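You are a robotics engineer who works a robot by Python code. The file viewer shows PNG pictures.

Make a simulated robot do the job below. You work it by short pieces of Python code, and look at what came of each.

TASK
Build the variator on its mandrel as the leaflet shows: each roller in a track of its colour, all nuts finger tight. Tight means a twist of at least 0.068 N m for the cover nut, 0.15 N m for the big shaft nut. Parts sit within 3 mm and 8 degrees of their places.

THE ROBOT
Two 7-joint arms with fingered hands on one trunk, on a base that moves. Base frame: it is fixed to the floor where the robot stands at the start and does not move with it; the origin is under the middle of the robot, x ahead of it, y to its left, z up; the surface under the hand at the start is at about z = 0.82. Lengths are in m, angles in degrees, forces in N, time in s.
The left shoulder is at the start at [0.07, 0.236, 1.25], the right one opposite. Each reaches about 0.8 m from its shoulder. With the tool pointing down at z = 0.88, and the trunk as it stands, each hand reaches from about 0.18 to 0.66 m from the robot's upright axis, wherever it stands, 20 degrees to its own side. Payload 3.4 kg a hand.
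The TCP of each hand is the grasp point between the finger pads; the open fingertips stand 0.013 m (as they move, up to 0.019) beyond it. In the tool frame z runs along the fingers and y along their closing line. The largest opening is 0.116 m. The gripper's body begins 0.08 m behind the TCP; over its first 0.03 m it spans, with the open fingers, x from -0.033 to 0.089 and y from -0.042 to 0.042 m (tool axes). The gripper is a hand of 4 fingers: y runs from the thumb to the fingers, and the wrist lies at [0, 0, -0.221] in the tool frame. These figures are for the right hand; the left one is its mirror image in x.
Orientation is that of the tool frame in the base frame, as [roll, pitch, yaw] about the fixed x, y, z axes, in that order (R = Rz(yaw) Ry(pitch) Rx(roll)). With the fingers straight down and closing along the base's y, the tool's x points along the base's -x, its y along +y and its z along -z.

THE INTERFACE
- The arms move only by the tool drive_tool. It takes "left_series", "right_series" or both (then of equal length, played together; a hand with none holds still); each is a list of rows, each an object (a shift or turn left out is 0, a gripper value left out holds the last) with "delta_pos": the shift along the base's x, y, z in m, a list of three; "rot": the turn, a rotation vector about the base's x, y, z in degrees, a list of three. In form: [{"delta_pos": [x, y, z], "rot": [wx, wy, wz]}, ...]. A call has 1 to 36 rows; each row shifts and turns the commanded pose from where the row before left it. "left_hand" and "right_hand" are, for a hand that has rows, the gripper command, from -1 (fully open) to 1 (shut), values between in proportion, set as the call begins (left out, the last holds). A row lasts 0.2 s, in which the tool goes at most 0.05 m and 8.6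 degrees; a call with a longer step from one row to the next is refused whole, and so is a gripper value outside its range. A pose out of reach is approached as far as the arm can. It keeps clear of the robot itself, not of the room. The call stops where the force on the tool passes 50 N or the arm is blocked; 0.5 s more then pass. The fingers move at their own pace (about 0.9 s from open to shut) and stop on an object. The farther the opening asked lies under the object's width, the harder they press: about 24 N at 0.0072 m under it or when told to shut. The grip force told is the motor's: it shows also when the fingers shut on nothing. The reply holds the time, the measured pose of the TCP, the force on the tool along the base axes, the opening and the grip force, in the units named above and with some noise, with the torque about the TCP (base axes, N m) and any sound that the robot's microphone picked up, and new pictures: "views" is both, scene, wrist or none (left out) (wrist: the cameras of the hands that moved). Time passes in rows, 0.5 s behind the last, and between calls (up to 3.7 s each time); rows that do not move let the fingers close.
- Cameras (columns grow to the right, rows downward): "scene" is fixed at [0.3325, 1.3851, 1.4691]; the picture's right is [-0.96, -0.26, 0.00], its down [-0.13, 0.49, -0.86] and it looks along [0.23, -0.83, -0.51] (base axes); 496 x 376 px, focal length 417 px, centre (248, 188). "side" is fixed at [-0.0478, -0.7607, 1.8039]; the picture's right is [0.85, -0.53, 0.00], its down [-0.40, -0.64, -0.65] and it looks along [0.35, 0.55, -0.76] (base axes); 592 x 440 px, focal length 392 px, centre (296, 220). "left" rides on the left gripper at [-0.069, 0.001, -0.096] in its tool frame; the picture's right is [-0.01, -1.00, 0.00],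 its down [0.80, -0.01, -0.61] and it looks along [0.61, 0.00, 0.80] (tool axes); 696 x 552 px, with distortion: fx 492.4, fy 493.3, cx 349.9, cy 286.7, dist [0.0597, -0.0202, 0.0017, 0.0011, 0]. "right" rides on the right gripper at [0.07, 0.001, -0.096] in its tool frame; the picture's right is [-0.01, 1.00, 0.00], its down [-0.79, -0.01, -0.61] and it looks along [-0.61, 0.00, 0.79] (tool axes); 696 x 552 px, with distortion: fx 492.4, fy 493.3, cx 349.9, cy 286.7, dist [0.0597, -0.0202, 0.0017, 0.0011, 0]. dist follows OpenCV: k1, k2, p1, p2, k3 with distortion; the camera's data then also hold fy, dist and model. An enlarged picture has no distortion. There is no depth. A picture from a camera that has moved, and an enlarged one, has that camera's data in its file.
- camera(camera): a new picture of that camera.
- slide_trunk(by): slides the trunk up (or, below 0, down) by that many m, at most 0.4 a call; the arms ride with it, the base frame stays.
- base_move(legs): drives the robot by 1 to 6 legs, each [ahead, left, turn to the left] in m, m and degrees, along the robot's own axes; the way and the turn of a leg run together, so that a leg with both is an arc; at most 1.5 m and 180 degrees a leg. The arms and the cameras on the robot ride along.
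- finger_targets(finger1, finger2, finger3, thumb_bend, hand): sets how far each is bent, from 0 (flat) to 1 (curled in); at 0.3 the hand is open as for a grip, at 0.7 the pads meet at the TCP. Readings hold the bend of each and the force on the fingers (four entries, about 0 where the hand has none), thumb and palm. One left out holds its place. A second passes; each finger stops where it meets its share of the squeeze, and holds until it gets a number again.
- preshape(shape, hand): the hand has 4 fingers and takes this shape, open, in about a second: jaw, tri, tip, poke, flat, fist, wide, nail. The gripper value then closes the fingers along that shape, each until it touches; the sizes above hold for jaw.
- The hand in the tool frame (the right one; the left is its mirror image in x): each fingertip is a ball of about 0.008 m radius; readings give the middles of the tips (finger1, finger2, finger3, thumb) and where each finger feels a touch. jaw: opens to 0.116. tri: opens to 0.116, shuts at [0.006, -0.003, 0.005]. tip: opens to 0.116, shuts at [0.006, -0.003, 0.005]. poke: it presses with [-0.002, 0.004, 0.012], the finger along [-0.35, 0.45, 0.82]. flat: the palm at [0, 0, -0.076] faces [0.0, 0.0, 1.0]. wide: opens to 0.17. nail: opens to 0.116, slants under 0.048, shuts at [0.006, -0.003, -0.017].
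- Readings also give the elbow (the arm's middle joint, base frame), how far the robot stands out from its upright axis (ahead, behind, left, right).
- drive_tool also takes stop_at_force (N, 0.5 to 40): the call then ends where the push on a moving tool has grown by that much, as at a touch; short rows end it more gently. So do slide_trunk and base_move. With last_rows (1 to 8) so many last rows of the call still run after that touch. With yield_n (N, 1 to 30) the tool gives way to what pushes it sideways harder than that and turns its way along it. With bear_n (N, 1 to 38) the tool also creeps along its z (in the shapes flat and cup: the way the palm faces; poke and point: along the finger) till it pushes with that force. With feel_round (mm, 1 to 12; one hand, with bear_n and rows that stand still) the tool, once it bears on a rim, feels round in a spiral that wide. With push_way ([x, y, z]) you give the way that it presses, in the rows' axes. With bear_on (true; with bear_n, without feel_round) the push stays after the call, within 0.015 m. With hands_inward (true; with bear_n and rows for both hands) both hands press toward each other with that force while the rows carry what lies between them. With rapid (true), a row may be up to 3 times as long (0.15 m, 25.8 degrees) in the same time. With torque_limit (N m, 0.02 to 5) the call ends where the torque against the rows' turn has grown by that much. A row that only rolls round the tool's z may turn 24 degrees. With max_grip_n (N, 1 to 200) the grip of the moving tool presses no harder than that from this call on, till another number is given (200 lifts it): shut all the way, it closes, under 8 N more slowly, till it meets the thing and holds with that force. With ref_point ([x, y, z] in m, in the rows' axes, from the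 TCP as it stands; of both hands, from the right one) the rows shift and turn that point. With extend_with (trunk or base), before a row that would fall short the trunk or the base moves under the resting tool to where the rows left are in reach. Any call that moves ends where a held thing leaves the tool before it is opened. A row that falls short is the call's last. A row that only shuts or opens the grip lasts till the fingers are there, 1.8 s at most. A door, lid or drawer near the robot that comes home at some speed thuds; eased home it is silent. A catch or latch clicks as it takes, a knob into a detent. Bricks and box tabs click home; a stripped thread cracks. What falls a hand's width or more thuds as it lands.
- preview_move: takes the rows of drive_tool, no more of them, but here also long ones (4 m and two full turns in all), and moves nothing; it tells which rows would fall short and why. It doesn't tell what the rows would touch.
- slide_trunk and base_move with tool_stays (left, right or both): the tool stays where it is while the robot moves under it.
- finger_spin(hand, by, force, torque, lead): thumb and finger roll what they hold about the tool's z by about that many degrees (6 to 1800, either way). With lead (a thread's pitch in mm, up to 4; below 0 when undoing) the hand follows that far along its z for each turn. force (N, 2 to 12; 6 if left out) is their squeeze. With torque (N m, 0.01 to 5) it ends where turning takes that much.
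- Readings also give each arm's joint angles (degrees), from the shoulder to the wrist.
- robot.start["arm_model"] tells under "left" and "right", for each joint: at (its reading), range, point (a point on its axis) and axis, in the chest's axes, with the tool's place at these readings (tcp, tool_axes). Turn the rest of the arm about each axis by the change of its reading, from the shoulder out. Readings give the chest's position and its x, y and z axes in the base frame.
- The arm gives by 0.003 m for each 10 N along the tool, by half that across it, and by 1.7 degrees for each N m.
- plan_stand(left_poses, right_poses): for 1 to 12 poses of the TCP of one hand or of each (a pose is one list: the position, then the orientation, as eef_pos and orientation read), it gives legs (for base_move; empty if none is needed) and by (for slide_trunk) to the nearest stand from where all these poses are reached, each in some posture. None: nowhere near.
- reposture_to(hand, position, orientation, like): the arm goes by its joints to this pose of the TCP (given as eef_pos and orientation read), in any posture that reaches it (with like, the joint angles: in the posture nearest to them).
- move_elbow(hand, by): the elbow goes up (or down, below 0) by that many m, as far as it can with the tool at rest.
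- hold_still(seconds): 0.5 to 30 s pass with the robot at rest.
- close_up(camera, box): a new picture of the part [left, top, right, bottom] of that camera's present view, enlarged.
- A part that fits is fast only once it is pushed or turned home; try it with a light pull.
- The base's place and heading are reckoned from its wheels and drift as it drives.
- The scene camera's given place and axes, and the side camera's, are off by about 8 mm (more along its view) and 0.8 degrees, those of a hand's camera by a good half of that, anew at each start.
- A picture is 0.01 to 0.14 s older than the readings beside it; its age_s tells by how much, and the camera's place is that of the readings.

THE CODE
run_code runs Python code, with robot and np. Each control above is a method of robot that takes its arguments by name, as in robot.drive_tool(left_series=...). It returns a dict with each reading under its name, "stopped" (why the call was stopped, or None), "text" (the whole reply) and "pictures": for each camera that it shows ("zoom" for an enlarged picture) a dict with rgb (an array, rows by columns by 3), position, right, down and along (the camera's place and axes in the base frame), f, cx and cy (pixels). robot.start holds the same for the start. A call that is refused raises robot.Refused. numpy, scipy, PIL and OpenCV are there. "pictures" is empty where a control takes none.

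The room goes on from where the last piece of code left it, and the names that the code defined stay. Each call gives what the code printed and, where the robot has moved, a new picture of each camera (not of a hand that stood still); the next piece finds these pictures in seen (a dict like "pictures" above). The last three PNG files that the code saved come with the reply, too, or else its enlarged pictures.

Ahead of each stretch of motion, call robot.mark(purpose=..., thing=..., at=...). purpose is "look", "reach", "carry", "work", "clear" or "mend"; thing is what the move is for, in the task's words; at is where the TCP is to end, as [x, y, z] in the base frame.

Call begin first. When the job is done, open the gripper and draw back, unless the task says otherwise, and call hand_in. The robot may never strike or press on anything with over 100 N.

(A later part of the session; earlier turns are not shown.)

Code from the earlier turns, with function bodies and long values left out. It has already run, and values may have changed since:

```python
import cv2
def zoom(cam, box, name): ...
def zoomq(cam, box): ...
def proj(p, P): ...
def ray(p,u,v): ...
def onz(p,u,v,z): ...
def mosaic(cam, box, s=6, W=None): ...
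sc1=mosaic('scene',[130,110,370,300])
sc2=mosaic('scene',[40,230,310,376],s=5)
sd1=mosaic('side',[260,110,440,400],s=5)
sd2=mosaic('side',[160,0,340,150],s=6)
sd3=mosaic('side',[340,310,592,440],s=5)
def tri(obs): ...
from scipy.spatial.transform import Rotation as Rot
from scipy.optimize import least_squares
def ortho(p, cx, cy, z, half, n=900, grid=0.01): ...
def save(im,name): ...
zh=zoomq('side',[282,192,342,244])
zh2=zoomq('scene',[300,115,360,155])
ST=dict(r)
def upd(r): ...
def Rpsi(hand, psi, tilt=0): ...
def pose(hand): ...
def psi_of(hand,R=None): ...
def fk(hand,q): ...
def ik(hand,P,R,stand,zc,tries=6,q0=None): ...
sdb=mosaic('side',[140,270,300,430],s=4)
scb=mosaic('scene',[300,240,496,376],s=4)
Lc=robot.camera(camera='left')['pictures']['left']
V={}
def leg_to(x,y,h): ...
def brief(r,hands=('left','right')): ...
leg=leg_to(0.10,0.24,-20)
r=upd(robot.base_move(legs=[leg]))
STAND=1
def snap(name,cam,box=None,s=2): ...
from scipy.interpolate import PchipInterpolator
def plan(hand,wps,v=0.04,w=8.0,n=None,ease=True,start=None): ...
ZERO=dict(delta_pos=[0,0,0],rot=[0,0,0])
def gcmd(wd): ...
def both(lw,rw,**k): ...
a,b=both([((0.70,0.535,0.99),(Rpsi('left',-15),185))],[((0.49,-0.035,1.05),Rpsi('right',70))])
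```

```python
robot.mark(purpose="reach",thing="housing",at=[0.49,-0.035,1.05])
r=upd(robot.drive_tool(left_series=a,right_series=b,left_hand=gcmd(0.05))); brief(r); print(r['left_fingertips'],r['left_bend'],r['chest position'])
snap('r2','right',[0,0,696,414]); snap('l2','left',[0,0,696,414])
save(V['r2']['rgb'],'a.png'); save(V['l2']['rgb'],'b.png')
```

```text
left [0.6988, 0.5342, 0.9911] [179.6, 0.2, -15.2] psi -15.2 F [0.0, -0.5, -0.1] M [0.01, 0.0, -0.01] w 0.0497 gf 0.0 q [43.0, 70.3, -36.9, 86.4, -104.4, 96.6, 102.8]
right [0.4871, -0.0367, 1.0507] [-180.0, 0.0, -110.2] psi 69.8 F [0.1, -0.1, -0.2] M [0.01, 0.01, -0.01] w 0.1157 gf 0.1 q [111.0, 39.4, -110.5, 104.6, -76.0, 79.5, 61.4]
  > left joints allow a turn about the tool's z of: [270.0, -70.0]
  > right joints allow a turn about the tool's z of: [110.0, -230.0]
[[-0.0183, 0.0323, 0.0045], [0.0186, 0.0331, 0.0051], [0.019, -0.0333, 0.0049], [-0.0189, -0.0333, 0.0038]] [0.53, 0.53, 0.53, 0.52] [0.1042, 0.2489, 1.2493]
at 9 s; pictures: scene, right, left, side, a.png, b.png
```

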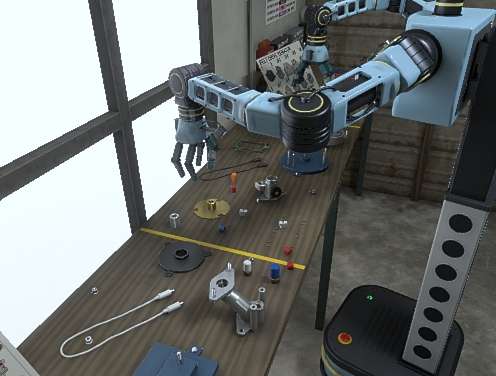

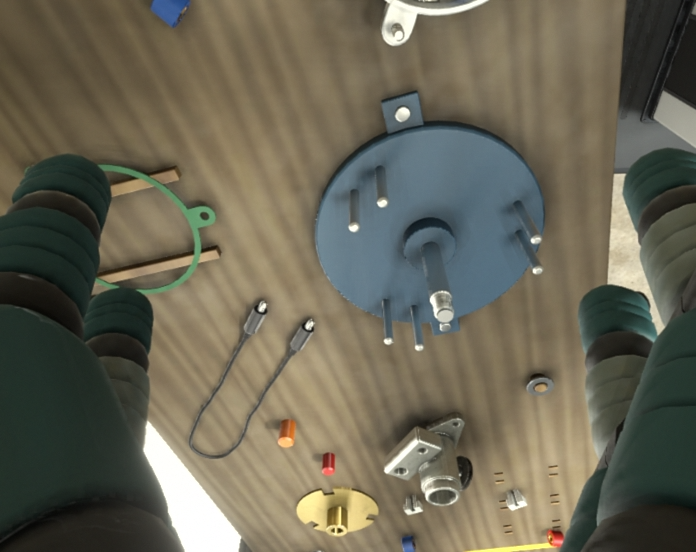

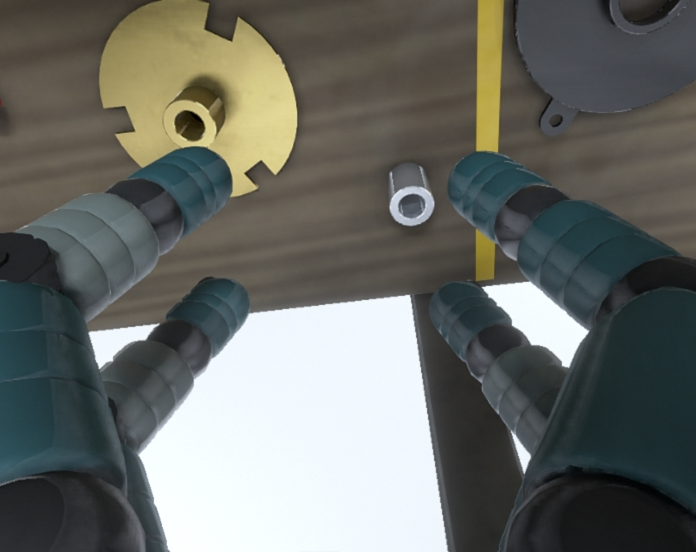

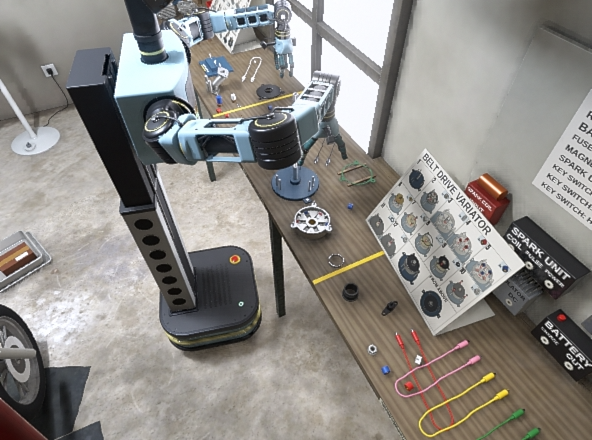

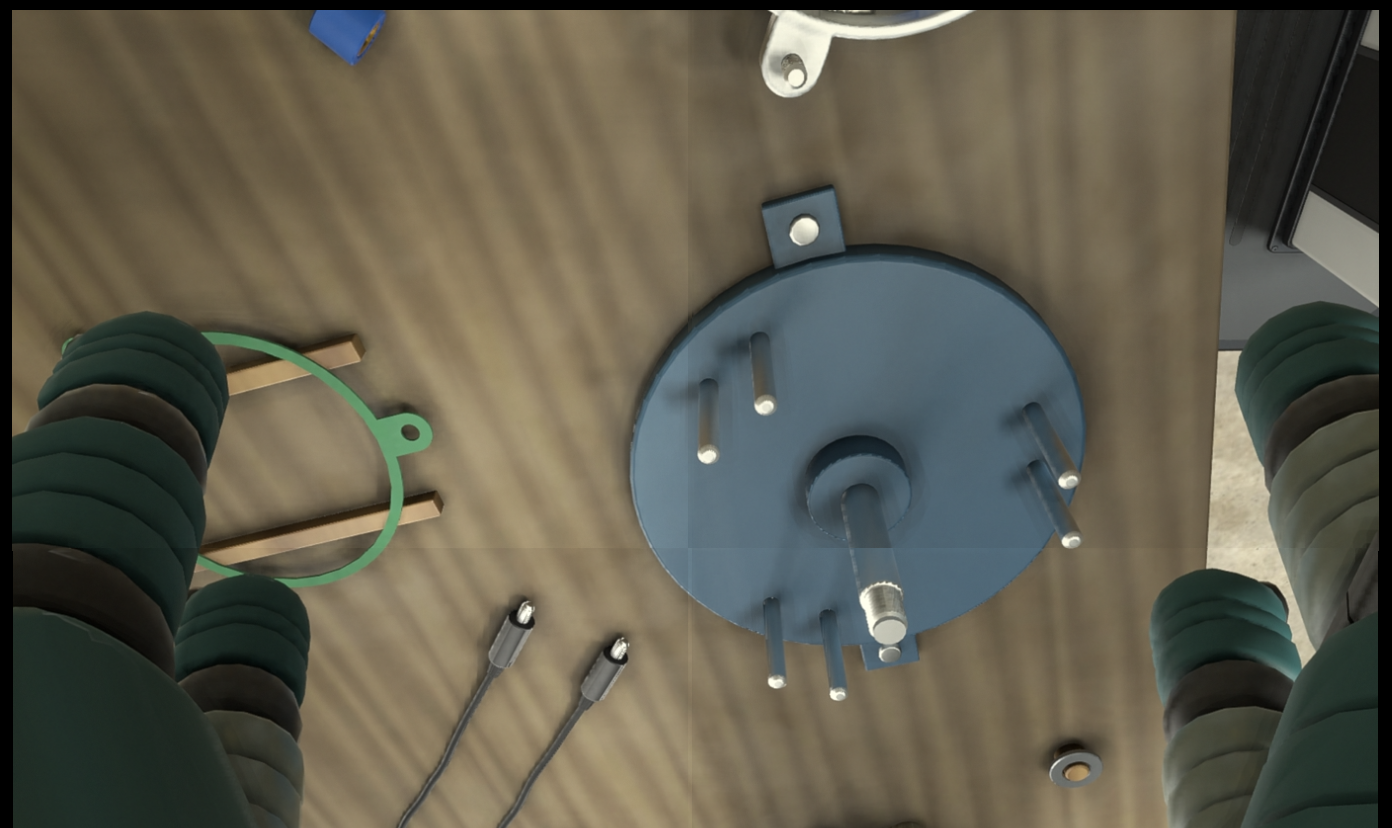

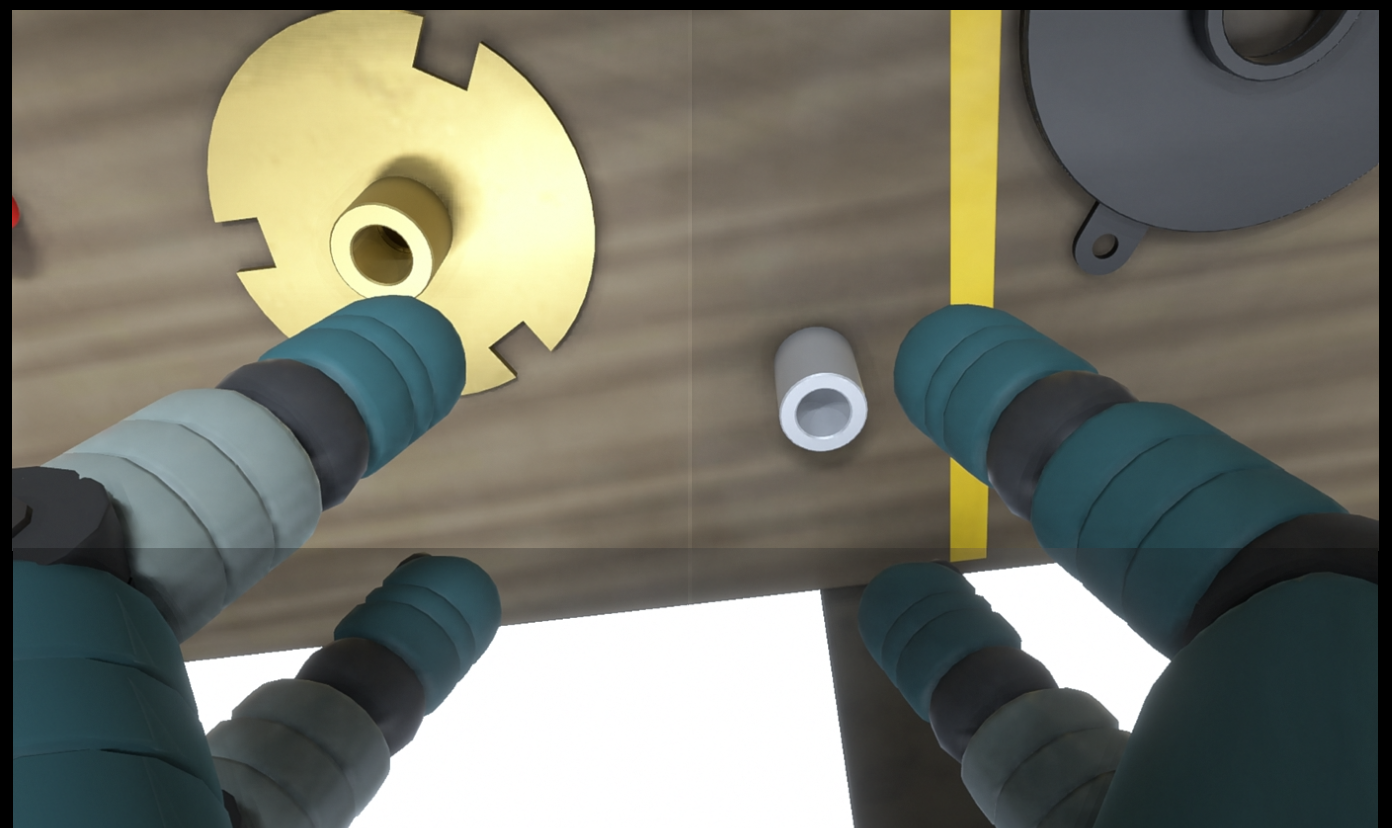

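```python
save(V['r0']['rgb'][:600],'a.png'); save(V['r1']['rgb'],'b.png'); save(V['l1']['rgb'],'c.png')
for k in V: print(k,V[k]['position'],V[k]['along'],V[k]['st'][V[k]['cam']+'_eef_pos'])
snap('r2b','right',[100,380,650,552],s=2)
```

```text
r0 [0.4711 0.0006 1.2949] [ 0.6057 -0.0062 -0.7956] [0.5431, -0.0021, 1.1992]
l0 [0.4047 0.3382 1.2567] [-0.6077 -0.0078 -0.7942] [0.3347, 0.3366, 1.1602]
r1 [0.5465 0.0898 1.294 ] [ 0.5663 -0.2119 -0.7965] [0.613, 0.0629, 1.1988]
l1 [0.5974 0.4323 1.2566] [-0.5756  0.1987 -0.7932] [0.5301, 0.4544, 1.1597]
r2 [ 0.4618 -0.1     1.1471] [ 0.2127  0.5686 -0.7946] [0.4871, -0.0367, 1.0507]
l2 [0.6321 0.5529 1.0879] [ 0.5807 -0.1597 -0.7984] [0.6988, 0.5342, 0.9911]
at 9 s; pictures: a.png, b.png, c.png
```

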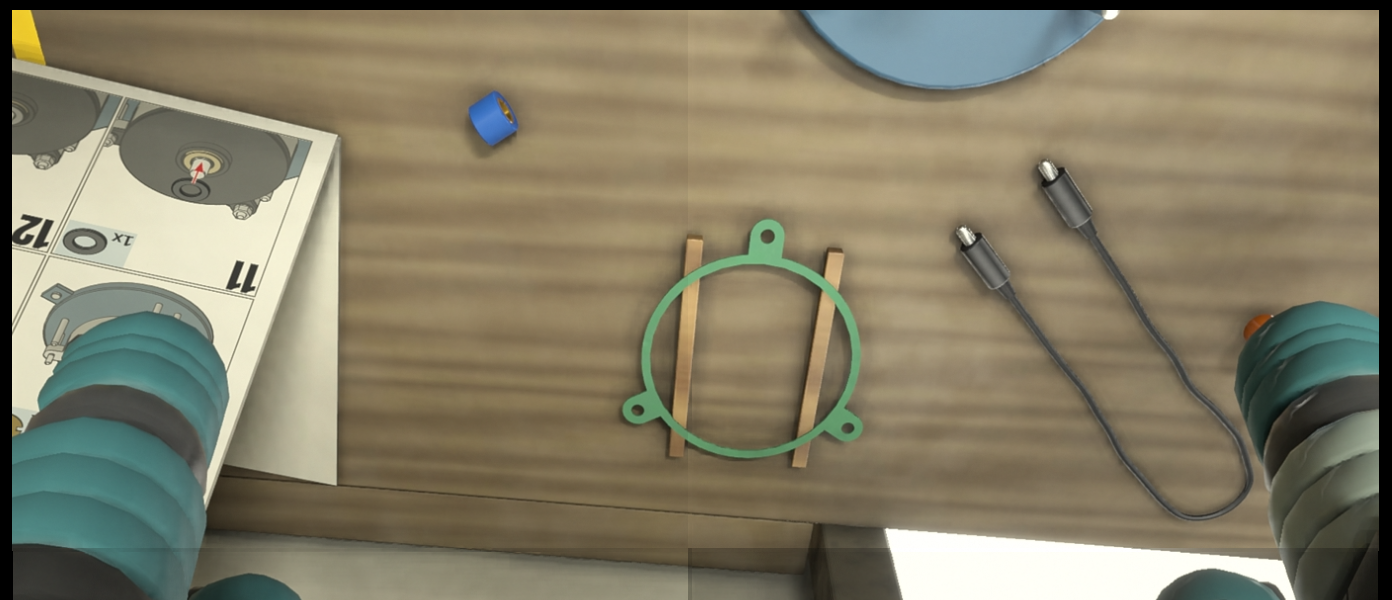

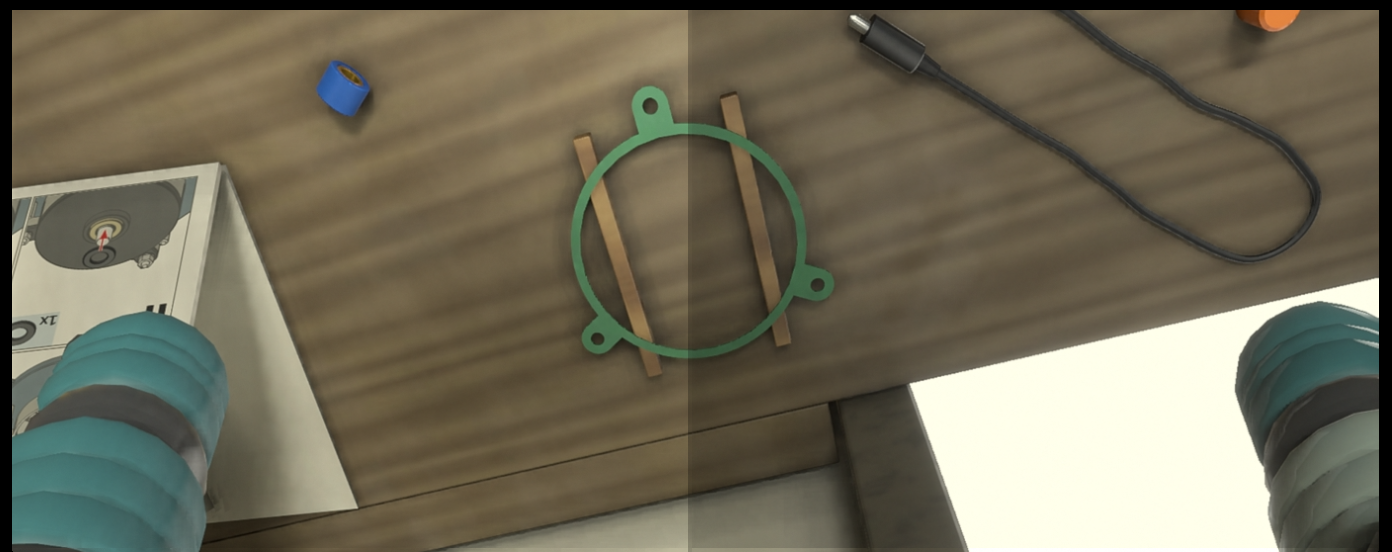

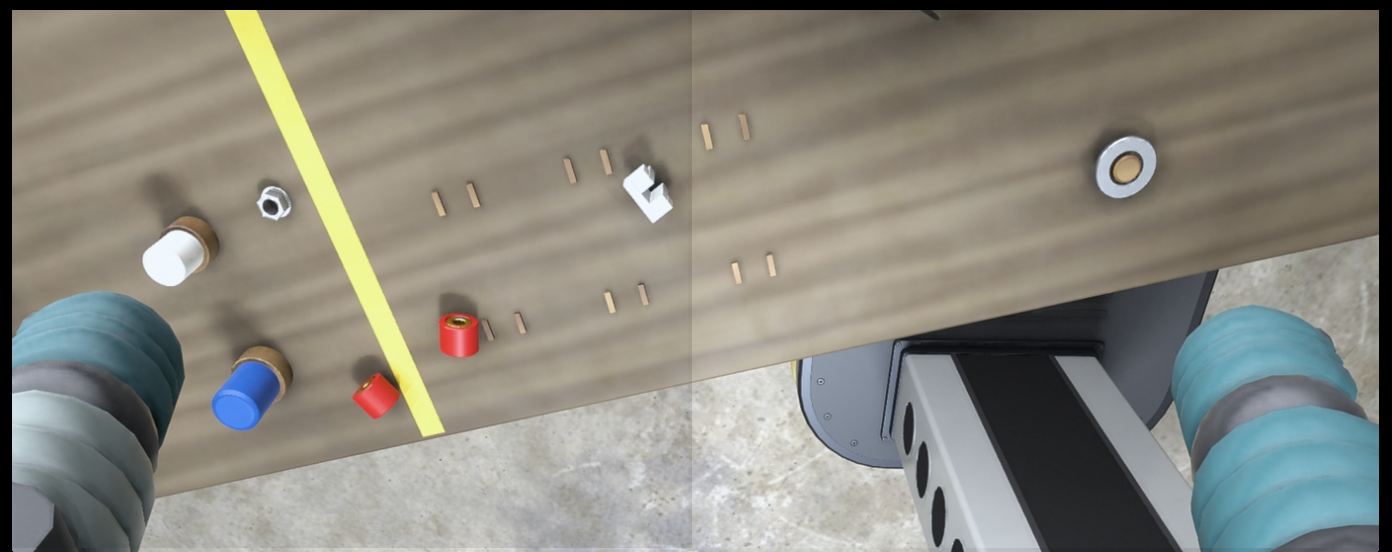

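```python
for nm,v,c in [('sc1',sc1,'scene'),('sc2',sc2,'scene'),('sd1',sd1,'side'),('sd2',sd2,'side'),('sd3',sd3,'side')]:
    v['cam']=c; v['stand']=0; V[nm]=v
OBS={}
def ob(view,**k):
    for n,uv in k.items(): OBS[(view,n)]=np.array(uv,float)
ob('r2',scrB=(804,230),scrA=(890,654),shaft=(889,629),p1=(765,406),p2=(708,454),p3=(777,681),p4=(838,693),p6=(1068,480),p5=(1071,540),studA=(795,77),g1=(410,432),peg=(1077,772),plug1=(527,606),plug2=(621,643),st1=(358,349),st2=(438,504))
ob('r0',g1=(767,236),g2=(637,410),g3=(848,427),plug1=(962,231),plug2=(1044,165),st1=(695,240),st2=(836,253),leaf=(338,135),leafb=(336,485),blue1=(494,118))
ob('r1',g1=(650,105),g2=(597,338),g3=(817,285),plug1=(854,20),st1=(582,139),st2=(729,97),leaf=(219,163),leafb=(357,508),blue1=(343,88))
ob('sc1',scrB=(1088,238),scrA=(1006,380),shaft=(1058,157),p1=(1042,176),p2=(1003,179),p3=(954,249),p4=(986,264),p6=(1175,232),p5=(1166,250),studA=(1121,134),studB=(1169,72),studC=(1301,124),g1=(825,224),g2=(709,167),g3=(642,238),peg=(1102,482),blue1=(947,155),leafb=(705,74),sleeve=(266,634),plate=(488,547),cv3=(227,804),cv1=(472,860),cv2=(231,986),nut1=(728,894),red1=(947,846),red2=(961,936),tape=(1050,940))
ob('sd1',scrB=(237,448),scrA=(121,281),shaft=(176,264),p1=(246,355),p2=(266,334),p3=(200,246),p4=(165,245),p5=(82,327),p6=(97,349),studA=(271,456),studB=(347,578),studC=(166,563),g1=(410,346),g2=(566,353),g3=(482,261),blue1=(453,483),leaf=(527,550))
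ob('l1',peg=(1127,168),nut1=(271,206),red1=(459,335),red2=(376,396),tape=(444,432))
ob('l2',sleeve=(823,412),plate=(381,254),cv3=(1105,245))
ob('sd2',cv1=(602,591),cv2=(617,510),nut1=(473,630),red1=(402,694),red2=(352,664),tape=(323,700))
CAL={c:np.zeros(6) for c in ['left','right','scene','side']}
OFF={}   # stand -> (dx,dy,dth) taking that stand's odometry frame into the frame of stand REF
VN={}
def corr(v,cal=None,off=None,vn=None,world=False):
    c=(cal or CAL)[v['cam']]
    Rm=np.array([v['right'],v['down'],v['along']],float).T
    U,_,Vt=np.linalg.svd(Rm); Rm=U@Vt
    p=np.array(v['position'])+Rm@c[3:]; Rm=Rm@Rot.from_rotvec(c[:3]).as_matrix()
    if vn is not None: p=p+vn[3:]; Rm=Rot.from_rotvec(vn[:3]).as_matrix()@Rm
    if off is not None:
        Rz=Rot.from_euler('z',off[2]).as_matrix(); c0=np.array([0.486,0.1,0])
        p=Rz@(p-c0)+c0+[off[0],off[1],0]; Rm=Rz@Rm
    q=dict(v); q['position']=p; q['right'],q['down'],q['along']=Rm.T; return q
def ba(ref,verbose=True,sig=1.5):
    global PTS
    views=sorted({k[0] for k in OBS}); names=sorted({k[1] for k in OBS})
    cnt={n:sum(1 for k in OBS if k[1]==n) for n in names}; names=[n for n in names if cnt[n]>1]
    stands=sorted({V[v]['stand'] for v in views}-{ref}); cams=list(CAL); hv=[v for v in views if V[v]['cam'] in('left','right')]
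    X0=[tri([(corr(V[v],off=OFF.get(V[v]['stand'])),*OBS[(v,n)]) for v in views if (v,n) in OBS])[0] for n in names]
    def unpack(x):
        i=0; cal={c:x[6*j:6*j+6] for j,c in enumerate(cams)}; i=6*len(cams)
        off={s:x[i+3*j:i+3*j+3] for j,s in enumerate(stands)}; i+=3*len(stands)
        vn={v:x[i+6*j:i+6*j+6] for j,v in enumerate(hv)}; i+=6*len(hv)
        return cal,off,vn,dict(zip(names,x[i:].reshape(-1,3)))
    def f(x,rep=False):
        cal,off,vn,P=unpack(x); res=[]
        for v in views:
            q=corr(V[v],cal,off.get(V[v]['stand']),vn.get(v)); ns=[n for n in names if (v,n) in OBS]
            if not ns: continue
            e=proj(q,np.array([P[n] for n in ns]))-np.array([OBS[(v,n)] for n in ns])
            if rep: print(v,'rms %.1f'%np.sqrt((e**2).mean()),[(n,np.round(d).tolist()) for n,d in zip(ns,e) if np.abs(d).max()>3])
            res.append(e.ravel()/sig)
        for c in cams: res.append(cal[c]/(np.r_[[0.008]*3,[0.004]*3] if c in('left','right') else np.r_[[0.014]*3,0.008,0.008,0.014]))
        for s in stands: res.append(off[s]/[0.015,0.015,0.02])
        for v in hv: res.append(vn[v]/(np.r_[[0.0008]*3,[0.0003]*3]*V[v].get('loose',1)))
        res+= [g(cal,P) for g in EXTRA]
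        return np.concatenate(res)
    x0=np.r_[np.concatenate([CAL[c] for c in cams]),np.zeros(3*len(stands)+6*len(hv)),np.ravel(X0)]
    s=least_squares(f,x0,loss='soft_l1',f_scale=2,x_scale=1e-3)
    cal,off,vn,PTS=unpack(s.x); CAL.update(cal); OFF.clear(); OFF.update(off); VN.update(vn)
    sd=np.sqrt(np.diag(np.linalg.inv(s.jac.T@s.jac)))
    if verbose:
        f(s.x,True)
        for j,c in enumerate(cams): print(c,'rot',np.degrees(cal[c][:3]).round(2),'+-',np.degrees(sd[6*j:6*j+3]).round(2),'t',(cal[c][3:]*1000).round(1),'+-',(sd[6*j+3:6*j+6]*1000).round(1))
        print({k:(o*[1000,1000,57.3]).round(2) for k,o in off.items()})
EXTRA=[]
V['r1']['loose']=4; V['l1']['loose']=4
ba(1)
for n in PTS: print(n,PTS[n])
```

```text
l1 rms 0.3 []
l2 rms 0.1 []
r0 rms 0.4 []
r1 rms 0.4 []
r2 rms 0.4 []
sc1 rms 0.3 []
sd1 rms 0.6 []
sd2 rms 0.5 []
left rot [-0.22  0.05 -0.07] +- [0.37 0.35 0.26] t [1.  1.3 0.9] +- [2.9 2.8 2.8]
right rot [ 0.1  -0.44 -0.04] +- [0.28 0.26 0.19] t [-1.6  1.4 -0. ] +- [2.2 2.6 2.6]
scene rot [ 0.21 -0.09  0.56] +- [0.25 0.21 0.25] t [ 1.8  0.7 -1.8] +- [5.3 5.3 7.6]
side rot [-0.1  -0.35 -0.08] +- [0.22 0.21 0.23] t [-2.4  2.8  6.4] +- [5.2 5.7 6.6]
{0: array([ 1.34,  3.63, -0.05])}
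blue1 [ 0.5752 -0.0938  0.8268]
cv1 [0.6358 0.6483 0.8212]
cv2 [0.6997 0.7415 0.821 ]
cv3 [0.7499 0.6354 0.8182]
g1 [0.6286 0.0288 0.8273]
g2 [ 0.7192 -0.0373  0.8276]
g3 [0.7312 0.0747 0.8268]
leaf [ 0.5822 -0.1656  0.8242]
leafb [ 0.7693 -0.2124  0.8197]
nut1 [0.5288 0.6483 0.8257]
p1 [0.4967 0.0397 0.8771]
p2 [0.5188 0.0492 0.8773]
p3 [0.5293 0.1503 0.8774]
p4 [0.5094 0.1647 0.8773]
p5 [0.4165 0.1235 0.8772]
p6 [0.4141 0.0991 0.8773]
peg [0.4254 0.3014 0.8301]
plate [0.6964 0.4519 0.8421]
plug1 [0.6285 0.1216 0.8226]
plug2 [0.5989 0.1544 0.8233]
red1 [0.45   0.5997 0.8275]
red2 [0.4352 0.6522 0.8276]
scrA [0.4904 0.1992 0.8264]
scrB [0.4708 0.0098 0.8268]
shaft [0.4806 0.1043 0.9177]
sleeve [0.7656 0.5518 0.8467]
st1 [ 0.6309 -0.0053  0.8235]
st2 [0.638  0.0625 0.8228]
studA [ 0.4605 -0.0437  0.8732]
studB [ 0.4431 -0.154   0.873 ]
studC [ 0.3555 -0.0849  0.8733]
tape [0.4028 0.6352 0.8184]
at 9 s; pictures: none, as the robot has not moved
```

```python
def dirv(a): a=np.radians(a); return np.array([np.cos(a),np.sin(a),0])
def go(hand,wps,grip=None,v=0.04,w=8.0,n=None,tail=0,quiet=False,**k):
    rows=plan(hand,wps,v=v,w=w,n=n)+[ZERO]*tail
    if grip is not None: k[hand+'_hand']=grip
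    assert len(rows)<=36,len(rows)
    r=upd(robot.drive_tool(**{hand+'_series':rows},**k))
    if not quiet: brief(r,(hand,))
    return r
HC=np.array([0.4197,-0.0942,0]); Pg=HC+0.016*dirv(51)+[0,0,0.905]
robot.mark(purpose="reach",thing="housing",at=[float(Pg[0]),float(Pg[1]),0.848])
r=upd(robot.preshape(shape='wide',hand='right')); print(r['right_fingertips'],r['right_bend'],r['right_width'])
r=go('right',[(Pg,Rpsi('right',51))],grip=1-2*0.134/0.17,v=0.035); print(r['right_fingertips'],r['right_bend'])
snap('r3','right',s=2); save(V['r3']['rgb'],'a.png')
```

```text
[[0.0193, 0.0944, -0.013], [-0.0181, 0.0946, -0.0135], [-0.0189, -0.0945, -0.0126], [0.0185, -0.0936, -0.013]] [0.0, 0.0, 0.0, 0.0] 0.1701
right [0.4284, -0.0821, 0.9064] [179.9, 0.1, -128.9] psi 51.1 F [-0.2, 0.0, -0.5] M [-0.01, 0.0, 0.0] w 0.1348 gf 0.1 q [99.7, 49.1, -123.7, 112.3, -94.2, 63.1, 81.4]
  > right joints allow a turn about the tool's z of: [90.0, -250.0]
[[0.0192, 0.075, 0.0], [-0.0189, 0.0757, 0.0], [-0.0183, -0.0748, -0.0005], [0.0189, -0.0746, -0.0014]] [0.21, 0.21, 0.21, 0.31]
at 12 s; pictures: scene, right, side, a.png
```

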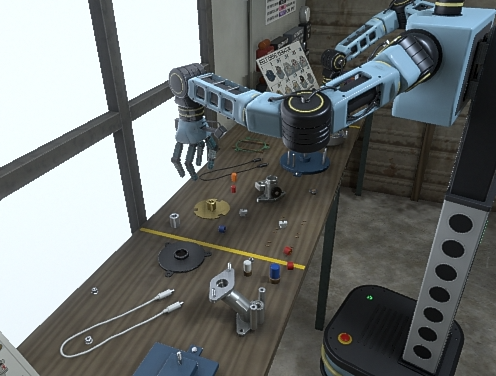

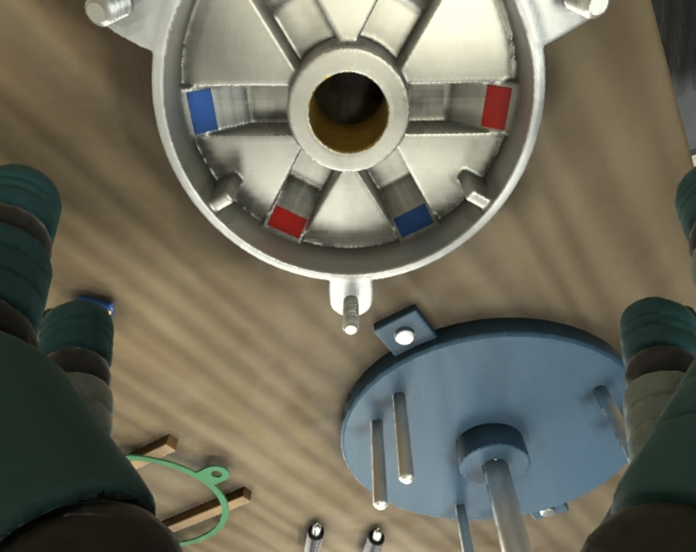

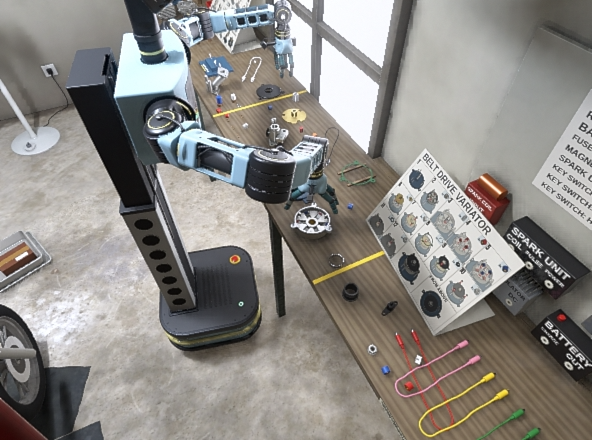

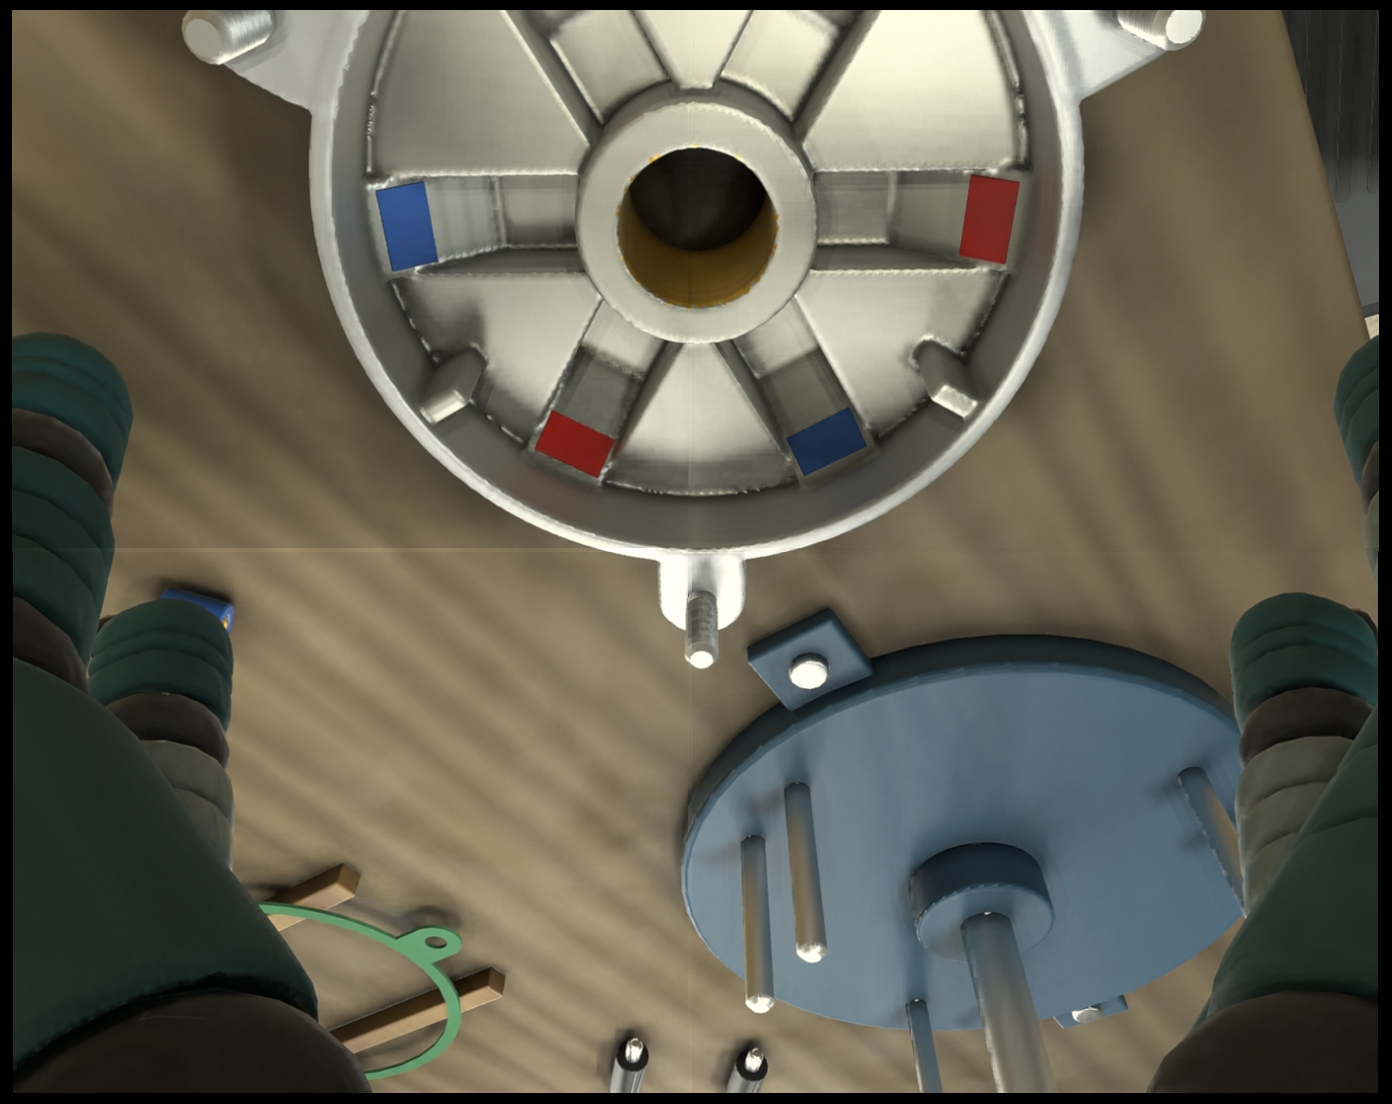

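```python
def reg(name,p,cam,stand,k=1):
    v=dict(p); v['cam']=cam; v['stand']=stand
    if k!=1:
        v['rgb']=cv2.resize(p['rgb'],None,fx=k,fy=k,interpolation=cv2.INTER_CUBIC); v['f']=p['f']*k; v['cx']=p['cx']*k+(k-1)/2; v['cy']=p['cy']*k+(k-1)/2
    V[name]=v; return v
reg('zh',zh,'side',0,2); reg('zh2',zh2,'scene',0,2)
ob('r3',studA=(701,659),studB=(203,39),studC=(1184,26),scrB=(810,673),scrA=(1086,1015),p1=(812,955),p2=(760,1005),g1=(436,941),st1=(350,881),st2=(496,983),
   bo1=(868,445),bo2=(807,476),bi1=(850,407),bi2=(787,438),ro1=(599,478),ro2=(535,450),ri1=(615,440),ri2=(552,411),rib1=(953,395),rib2=(450,398),bush=(698,224))
ob('zh',studA=(627,152),studB=(888,567),studC=(274,513),scrB=(517,129),bo1=(455,342),bo2=(517,322),bi1=(470,378),bi2=(528,360),ro1=(714,340),ro2=(769,368),ri1=(695,374),ri2=(751,404),rib1=(397,356),rib2=(813,392),bush=(593,505))
ob('zh2',studA=(279,330),studB=(411,158),studC=(775,305),shaft=(107,394),bush=(478,379))
ba(1)
HC=np.mean([PTS[k] for k in('studA','studB','studC')],0); print(HC)
for n in ['studA','studB','studC','bo1','bo2','bi1','bi2','ro1','ro2','ri1','ri2','rib1','rib2','bush']:
    d=PTS[n]-HC; print(n,PTS[n],'r %.4f a %.1f'%(np.hypot(*d[:2]),np.degrees(np.arctan2(d[1],d[0]))))
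def cv(name): 
    v=V[name]; return corr(v,off=OFF.get(v['stand']),vn=VN.get(name))
save(np.hstack([ortho(cv('r3'),0.42,-0.094,0.857,0.08,800),ortho(cv('r3'),0.42,-0.094,0.840,0.08,800)]),'a.png')
```

```text
l1 rms 0.4 []
l2 rms 0.2 []
r0 rms 0.5 []
r1 rms 0.5 []
r2 rms 0.5 []
r3 rms 0.8 [('bush', [-1.0, 3.0])]
sc1 rms 0.4 []
sd1 rms 0.7 []
sd2 rms 0.5 []
zh rms 1.1 [('bush', [-0.0, 4.0])]
zh2 rms 0.7 []
left rot [-0.23  0.06 -0.06] +- [0.37 0.34 0.25] t [1.1 1.1 0.4] +- [2.8 2.8 2.7]
right rot [-0.15 -0.53 -0.09] +- [0.16 0.19 0.14] t [-1.1 -0.2 -0.5] +- [1.7 2.2 2.4]
scene rot [ 0.35 -0.03  0.47] +- [0.2  0.17 0.2 ] t [ 0.4  3.3 -1.4] +- [4.4 4.7 5.1]
side rot [-0.28 -0.42 -0.03] +- [0.18 0.19 0.19] t [-0.4 -1.6  2.8] +- [4.6 4.6 4.8]
{0: array([ 0.98,  3.41, -0.07])}
[ 0.4197 -0.095   0.8751]
studA [ 0.4604 -0.0445  0.875 ] r 0.0649 a 51.1
studB [ 0.443  -0.1555  0.8753] r 0.0648 a -68.9
studC [ 0.3557 -0.085   0.8751] r 0.0648 a 171.2
bo1 [ 0.4206 -0.0454  0.8454] r 0.0496 a 89.0
bo2 [ 0.4332 -0.0474  0.8456] r 0.0495 a 74.2
bi1 [ 0.4195 -0.0524  0.8423] r 0.0426 a 90.3
bi2 [ 0.4325 -0.0533  0.8405] r 0.0436 a 72.9
ro1 [ 0.464  -0.0707  0.844 ] r 0.0505 a 28.8
ro2 [ 0.4683 -0.083   0.8451] r 0.0501 a 13.8
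ri1 [ 0.4577 -0.0735  0.8405] r 0.0437 a 29.5
ri2 [ 0.4628 -0.0852  0.8398] r 0.0442 a 12.8
rib1 [ 0.4017 -0.0535  0.8609] r 0.0452 a 113.4
rib2 [ 0.4635 -0.1036  0.8611] r 0.0446 a -11.1
bush [ 0.4191 -0.0957  0.8468] r 0.0010 a -129.5
at 12 s; pictures: a.png
```

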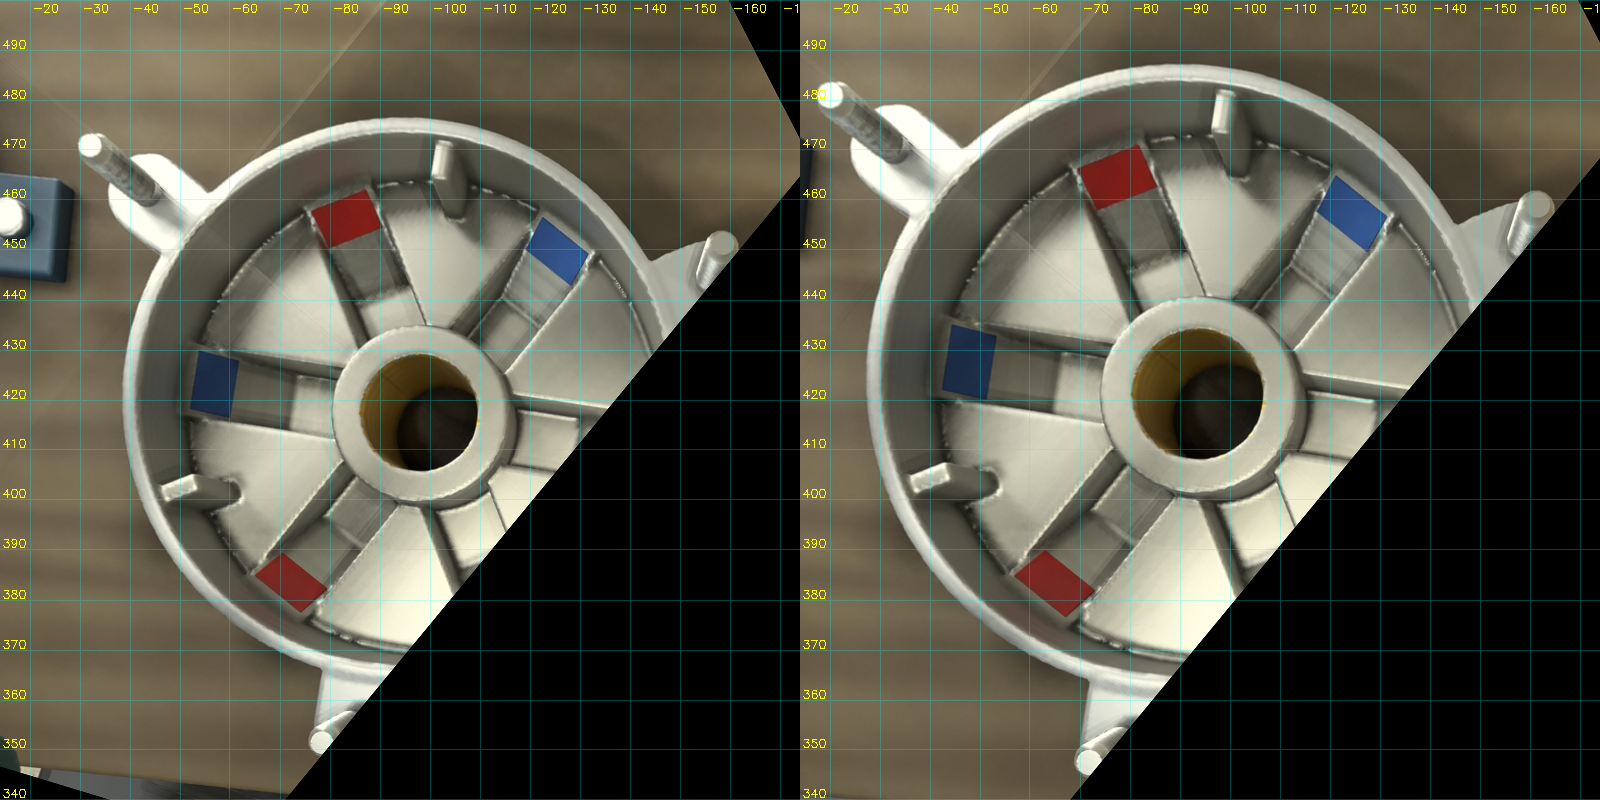

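```python
from scipy.ndimage import map_coordinates, gaussian_filter
def circ(c,r,a,n=None):
    a=np.radians(a); P=np.stack([r*np.cos(a),r*np.sin(a),0*a],1)
    if n is not None: P=Rot.from_rotvec([-n[1],n[0],0]).apply(P)
    return np.array(c)+P
def edges(v,c,r,arcs=((0,360),),win=8,pol=0,step=4,ch=None,thr=2.0,n=None):
    im=v['rgb'].astype(float); g=im.mean(2) if ch is None else im@np.array(ch,float)
    g=gaussian_filter(g,0.8); a=np.concatenate([np.arange(x,y,step) for x,y in arcs]).astype(float)
    uv=proj(v,circ(c,r,a,n)); t=proj(v,circ(c,r,a+0.5,n))-uv; nn=np.stack([t[:,1],-t[:,0]],1); nn/=np.linalg.norm(nn,axis=1)[:,None]
    o=proj(v,circ(c,r*1.05,a,n))-uv; nn*=np.sign((nn*o).sum(1))[:,None]
    s=np.arange(-win,win+.01,0.25); out=[]
    for p,d in zip(uv,nn):
        if not(14+win<p[0]<g.shape[1]-14-win and 12+win<p[1]<g.shape[0]-12-win): continue
        q=p+np.outer(s,d); pr=map_coordinates(g,[q[:,1],q[:,0]],order=1); gr=np.gradient(pr)*4
        sc=np.abs(gr) if pol==0 else gr*pol
        i=sc.argmax()
        if 0<i<len(s)-1 and sc[i]>thr: out.append(q[i])
    return np.array(out)
def back(v,uv,z,n=None,c=None):
    d=np.array(v['along'])+np.outer((uv[:,0]-v['cx'])/v['f'],v['right'])+np.outer((uv[:,1]-v['cy'])/v['f'],v['down'])
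    o=np.array(v['position'])
    if n is None: return o+d*((z-o[2])/d[:,2])[:,None]
    N=np.array([n[0],n[1],1.0]); return o+d*(((np.array(c)-o)@N)/(d@N))[:,None]
def fitc(v,c,r,free='xyr',wins=(10,4),draw=None,**k):
    x=np.r_[c,r].astype(float); idx=['xyzr'.index(f) for f in free]
    for win in wins:
        E=edges(v,x[:3],x[3],win=win,**k)
        def f(p):
            y=x.copy(); y[idx]=p; B=back(v,E,y[2]); return (np.linalg.norm(B[:,:2]-y[:2],axis=1)-y[3])*1000
        s=least_squares(f,x[idx],loss='cauchy',f_scale=0.1,x_scale=1e-3); x[idx]=s.x
    if draw is not None:
        for p in E: cv2.circle(draw,(int(round(p[0])),int(round(p[1]))),2,(255,0,255),-1)
        drawc(draw,v,x[:3],x[3])
    return x,float(np.median(np.abs(s.fun))),len(E)
def drawc(im,v,c,r,col=(0,255,0),n=None):
    cv2.polylines(im,[np.round(proj(v,circ(c,r,np.arange(0,360,3.),n))*16).astype(np.int32)],True,col,1,cv2.LINE_AA,4)
def drawp(im,v,P,col=(255,255,0)):
    for p in proj(v,P): cv2.drawMarker(im,(int(round(p[0])),int(round(p[1]))),col,cv2.MARKER_CROSS,12,1)
v=cv('r3'); im=v['rgb'].copy()
print('rim out',fitc(v,[HC[0],HC[1],0.860],0.056,'zr',arcs=((-50,42),(60,152)),pol=-1,draw=im,wins=(14,4)))
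print('hub in',fitc(v,[HC[0],HC[1],0.848],0.0125,'zr',pol=1,draw=im,ch=(0,0,1)))
print('hub in free',fitc(v,[HC[0],HC[1],0.848],0.0125,'xyr',pol=1,ch=(0,0,1)))
print('hub out',fitc(v,[HC[0],HC[1],0.848],0.0185,'zr',arcs=((-40,140),),pol=-1,draw=im))
MC=np.mean([PTS['p%d'%i] for i in range(1,7)],0); print(MC,PTS['shaft'])
for i in range(1,7):
    d=PTS['p%d'%i]-MC; print(i,'r %.4f a %.1f z %.4f'%(np.hypot(*d[:2]),np.degrees(np.arctan2(d[1],d[0])),PTS['p%d'%i][2]))
print('collar',fitc(v,[MC[0],MC[1],0.843],0.018,'zr',arcs=((150,330),),pol=-1,draw=im,wins=(14,4)))
print('plate',fitc(v,[MC[0],MC[1],0.828],0.085,'zr',arcs=((200,255),(280,400)),pol=-1,draw=im,wins=(14,4)))
save(im,'a.png')
v=cv('r2'); im=v['rgb'].copy()
print('collar',fitc(v,[MC[0],MC[1],0.843],0.018,'zr',arcs=((150,340),),pol=-1,draw=im,wins=(14,4)))
print('plate',fitc(v,[MC[0],MC[1],0.828],0.085,'zr',pol=0,draw=im,wins=(6,3)))
save(im,'b.png')
```

```text
rim out (array([ 0.4197, -0.095 ,  0.8582,  0.056 ]), 0.08574346335152999, 45)
hub in (array([ 0.4197, -0.095 ,  0.846 ,  0.0126]), 0.10049201199752947, 90)
hub in free (array([ 0.4194, -0.0956,  0.848 ,  0.0124]), 0.05956231028326174, 90)
hub out (array([ 0.4197, -0.095 ,  0.8468,  0.0184]), 0.10175889352176046, 45)
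[0.4808 0.1035 0.8781] [0.4806 0.1031 0.9188]
1 r 0.0667 a -76.3 z 0.8781
2 r 0.0670 a -55.6 z 0.8782
3 r 0.0669 a 43.5 z 0.8782
4 r 0.0668 a 64.7 z 0.8780
5 r 0.0670 a 163.5 z 0.8779
6 r 0.0669 a -175.4 z 0.8781
collar (array([0.4808, 0.1035, 0.8437, 0.0179]), 0.2927694180735914, 44)
plate (array([0.4808, 0.1035, 0.8301, 0.0847]), 0.19919252546918287, 41)
collar (array([0.4808, 0.1035, 0.8447, 0.0185]), 0.1613418469139441, 48)
plate (array([0.4808, 0.1035, 0.8297, 0.0845]), 0.3659997281924149, 77)
at 12 s; pictures: a.png, b.png
```

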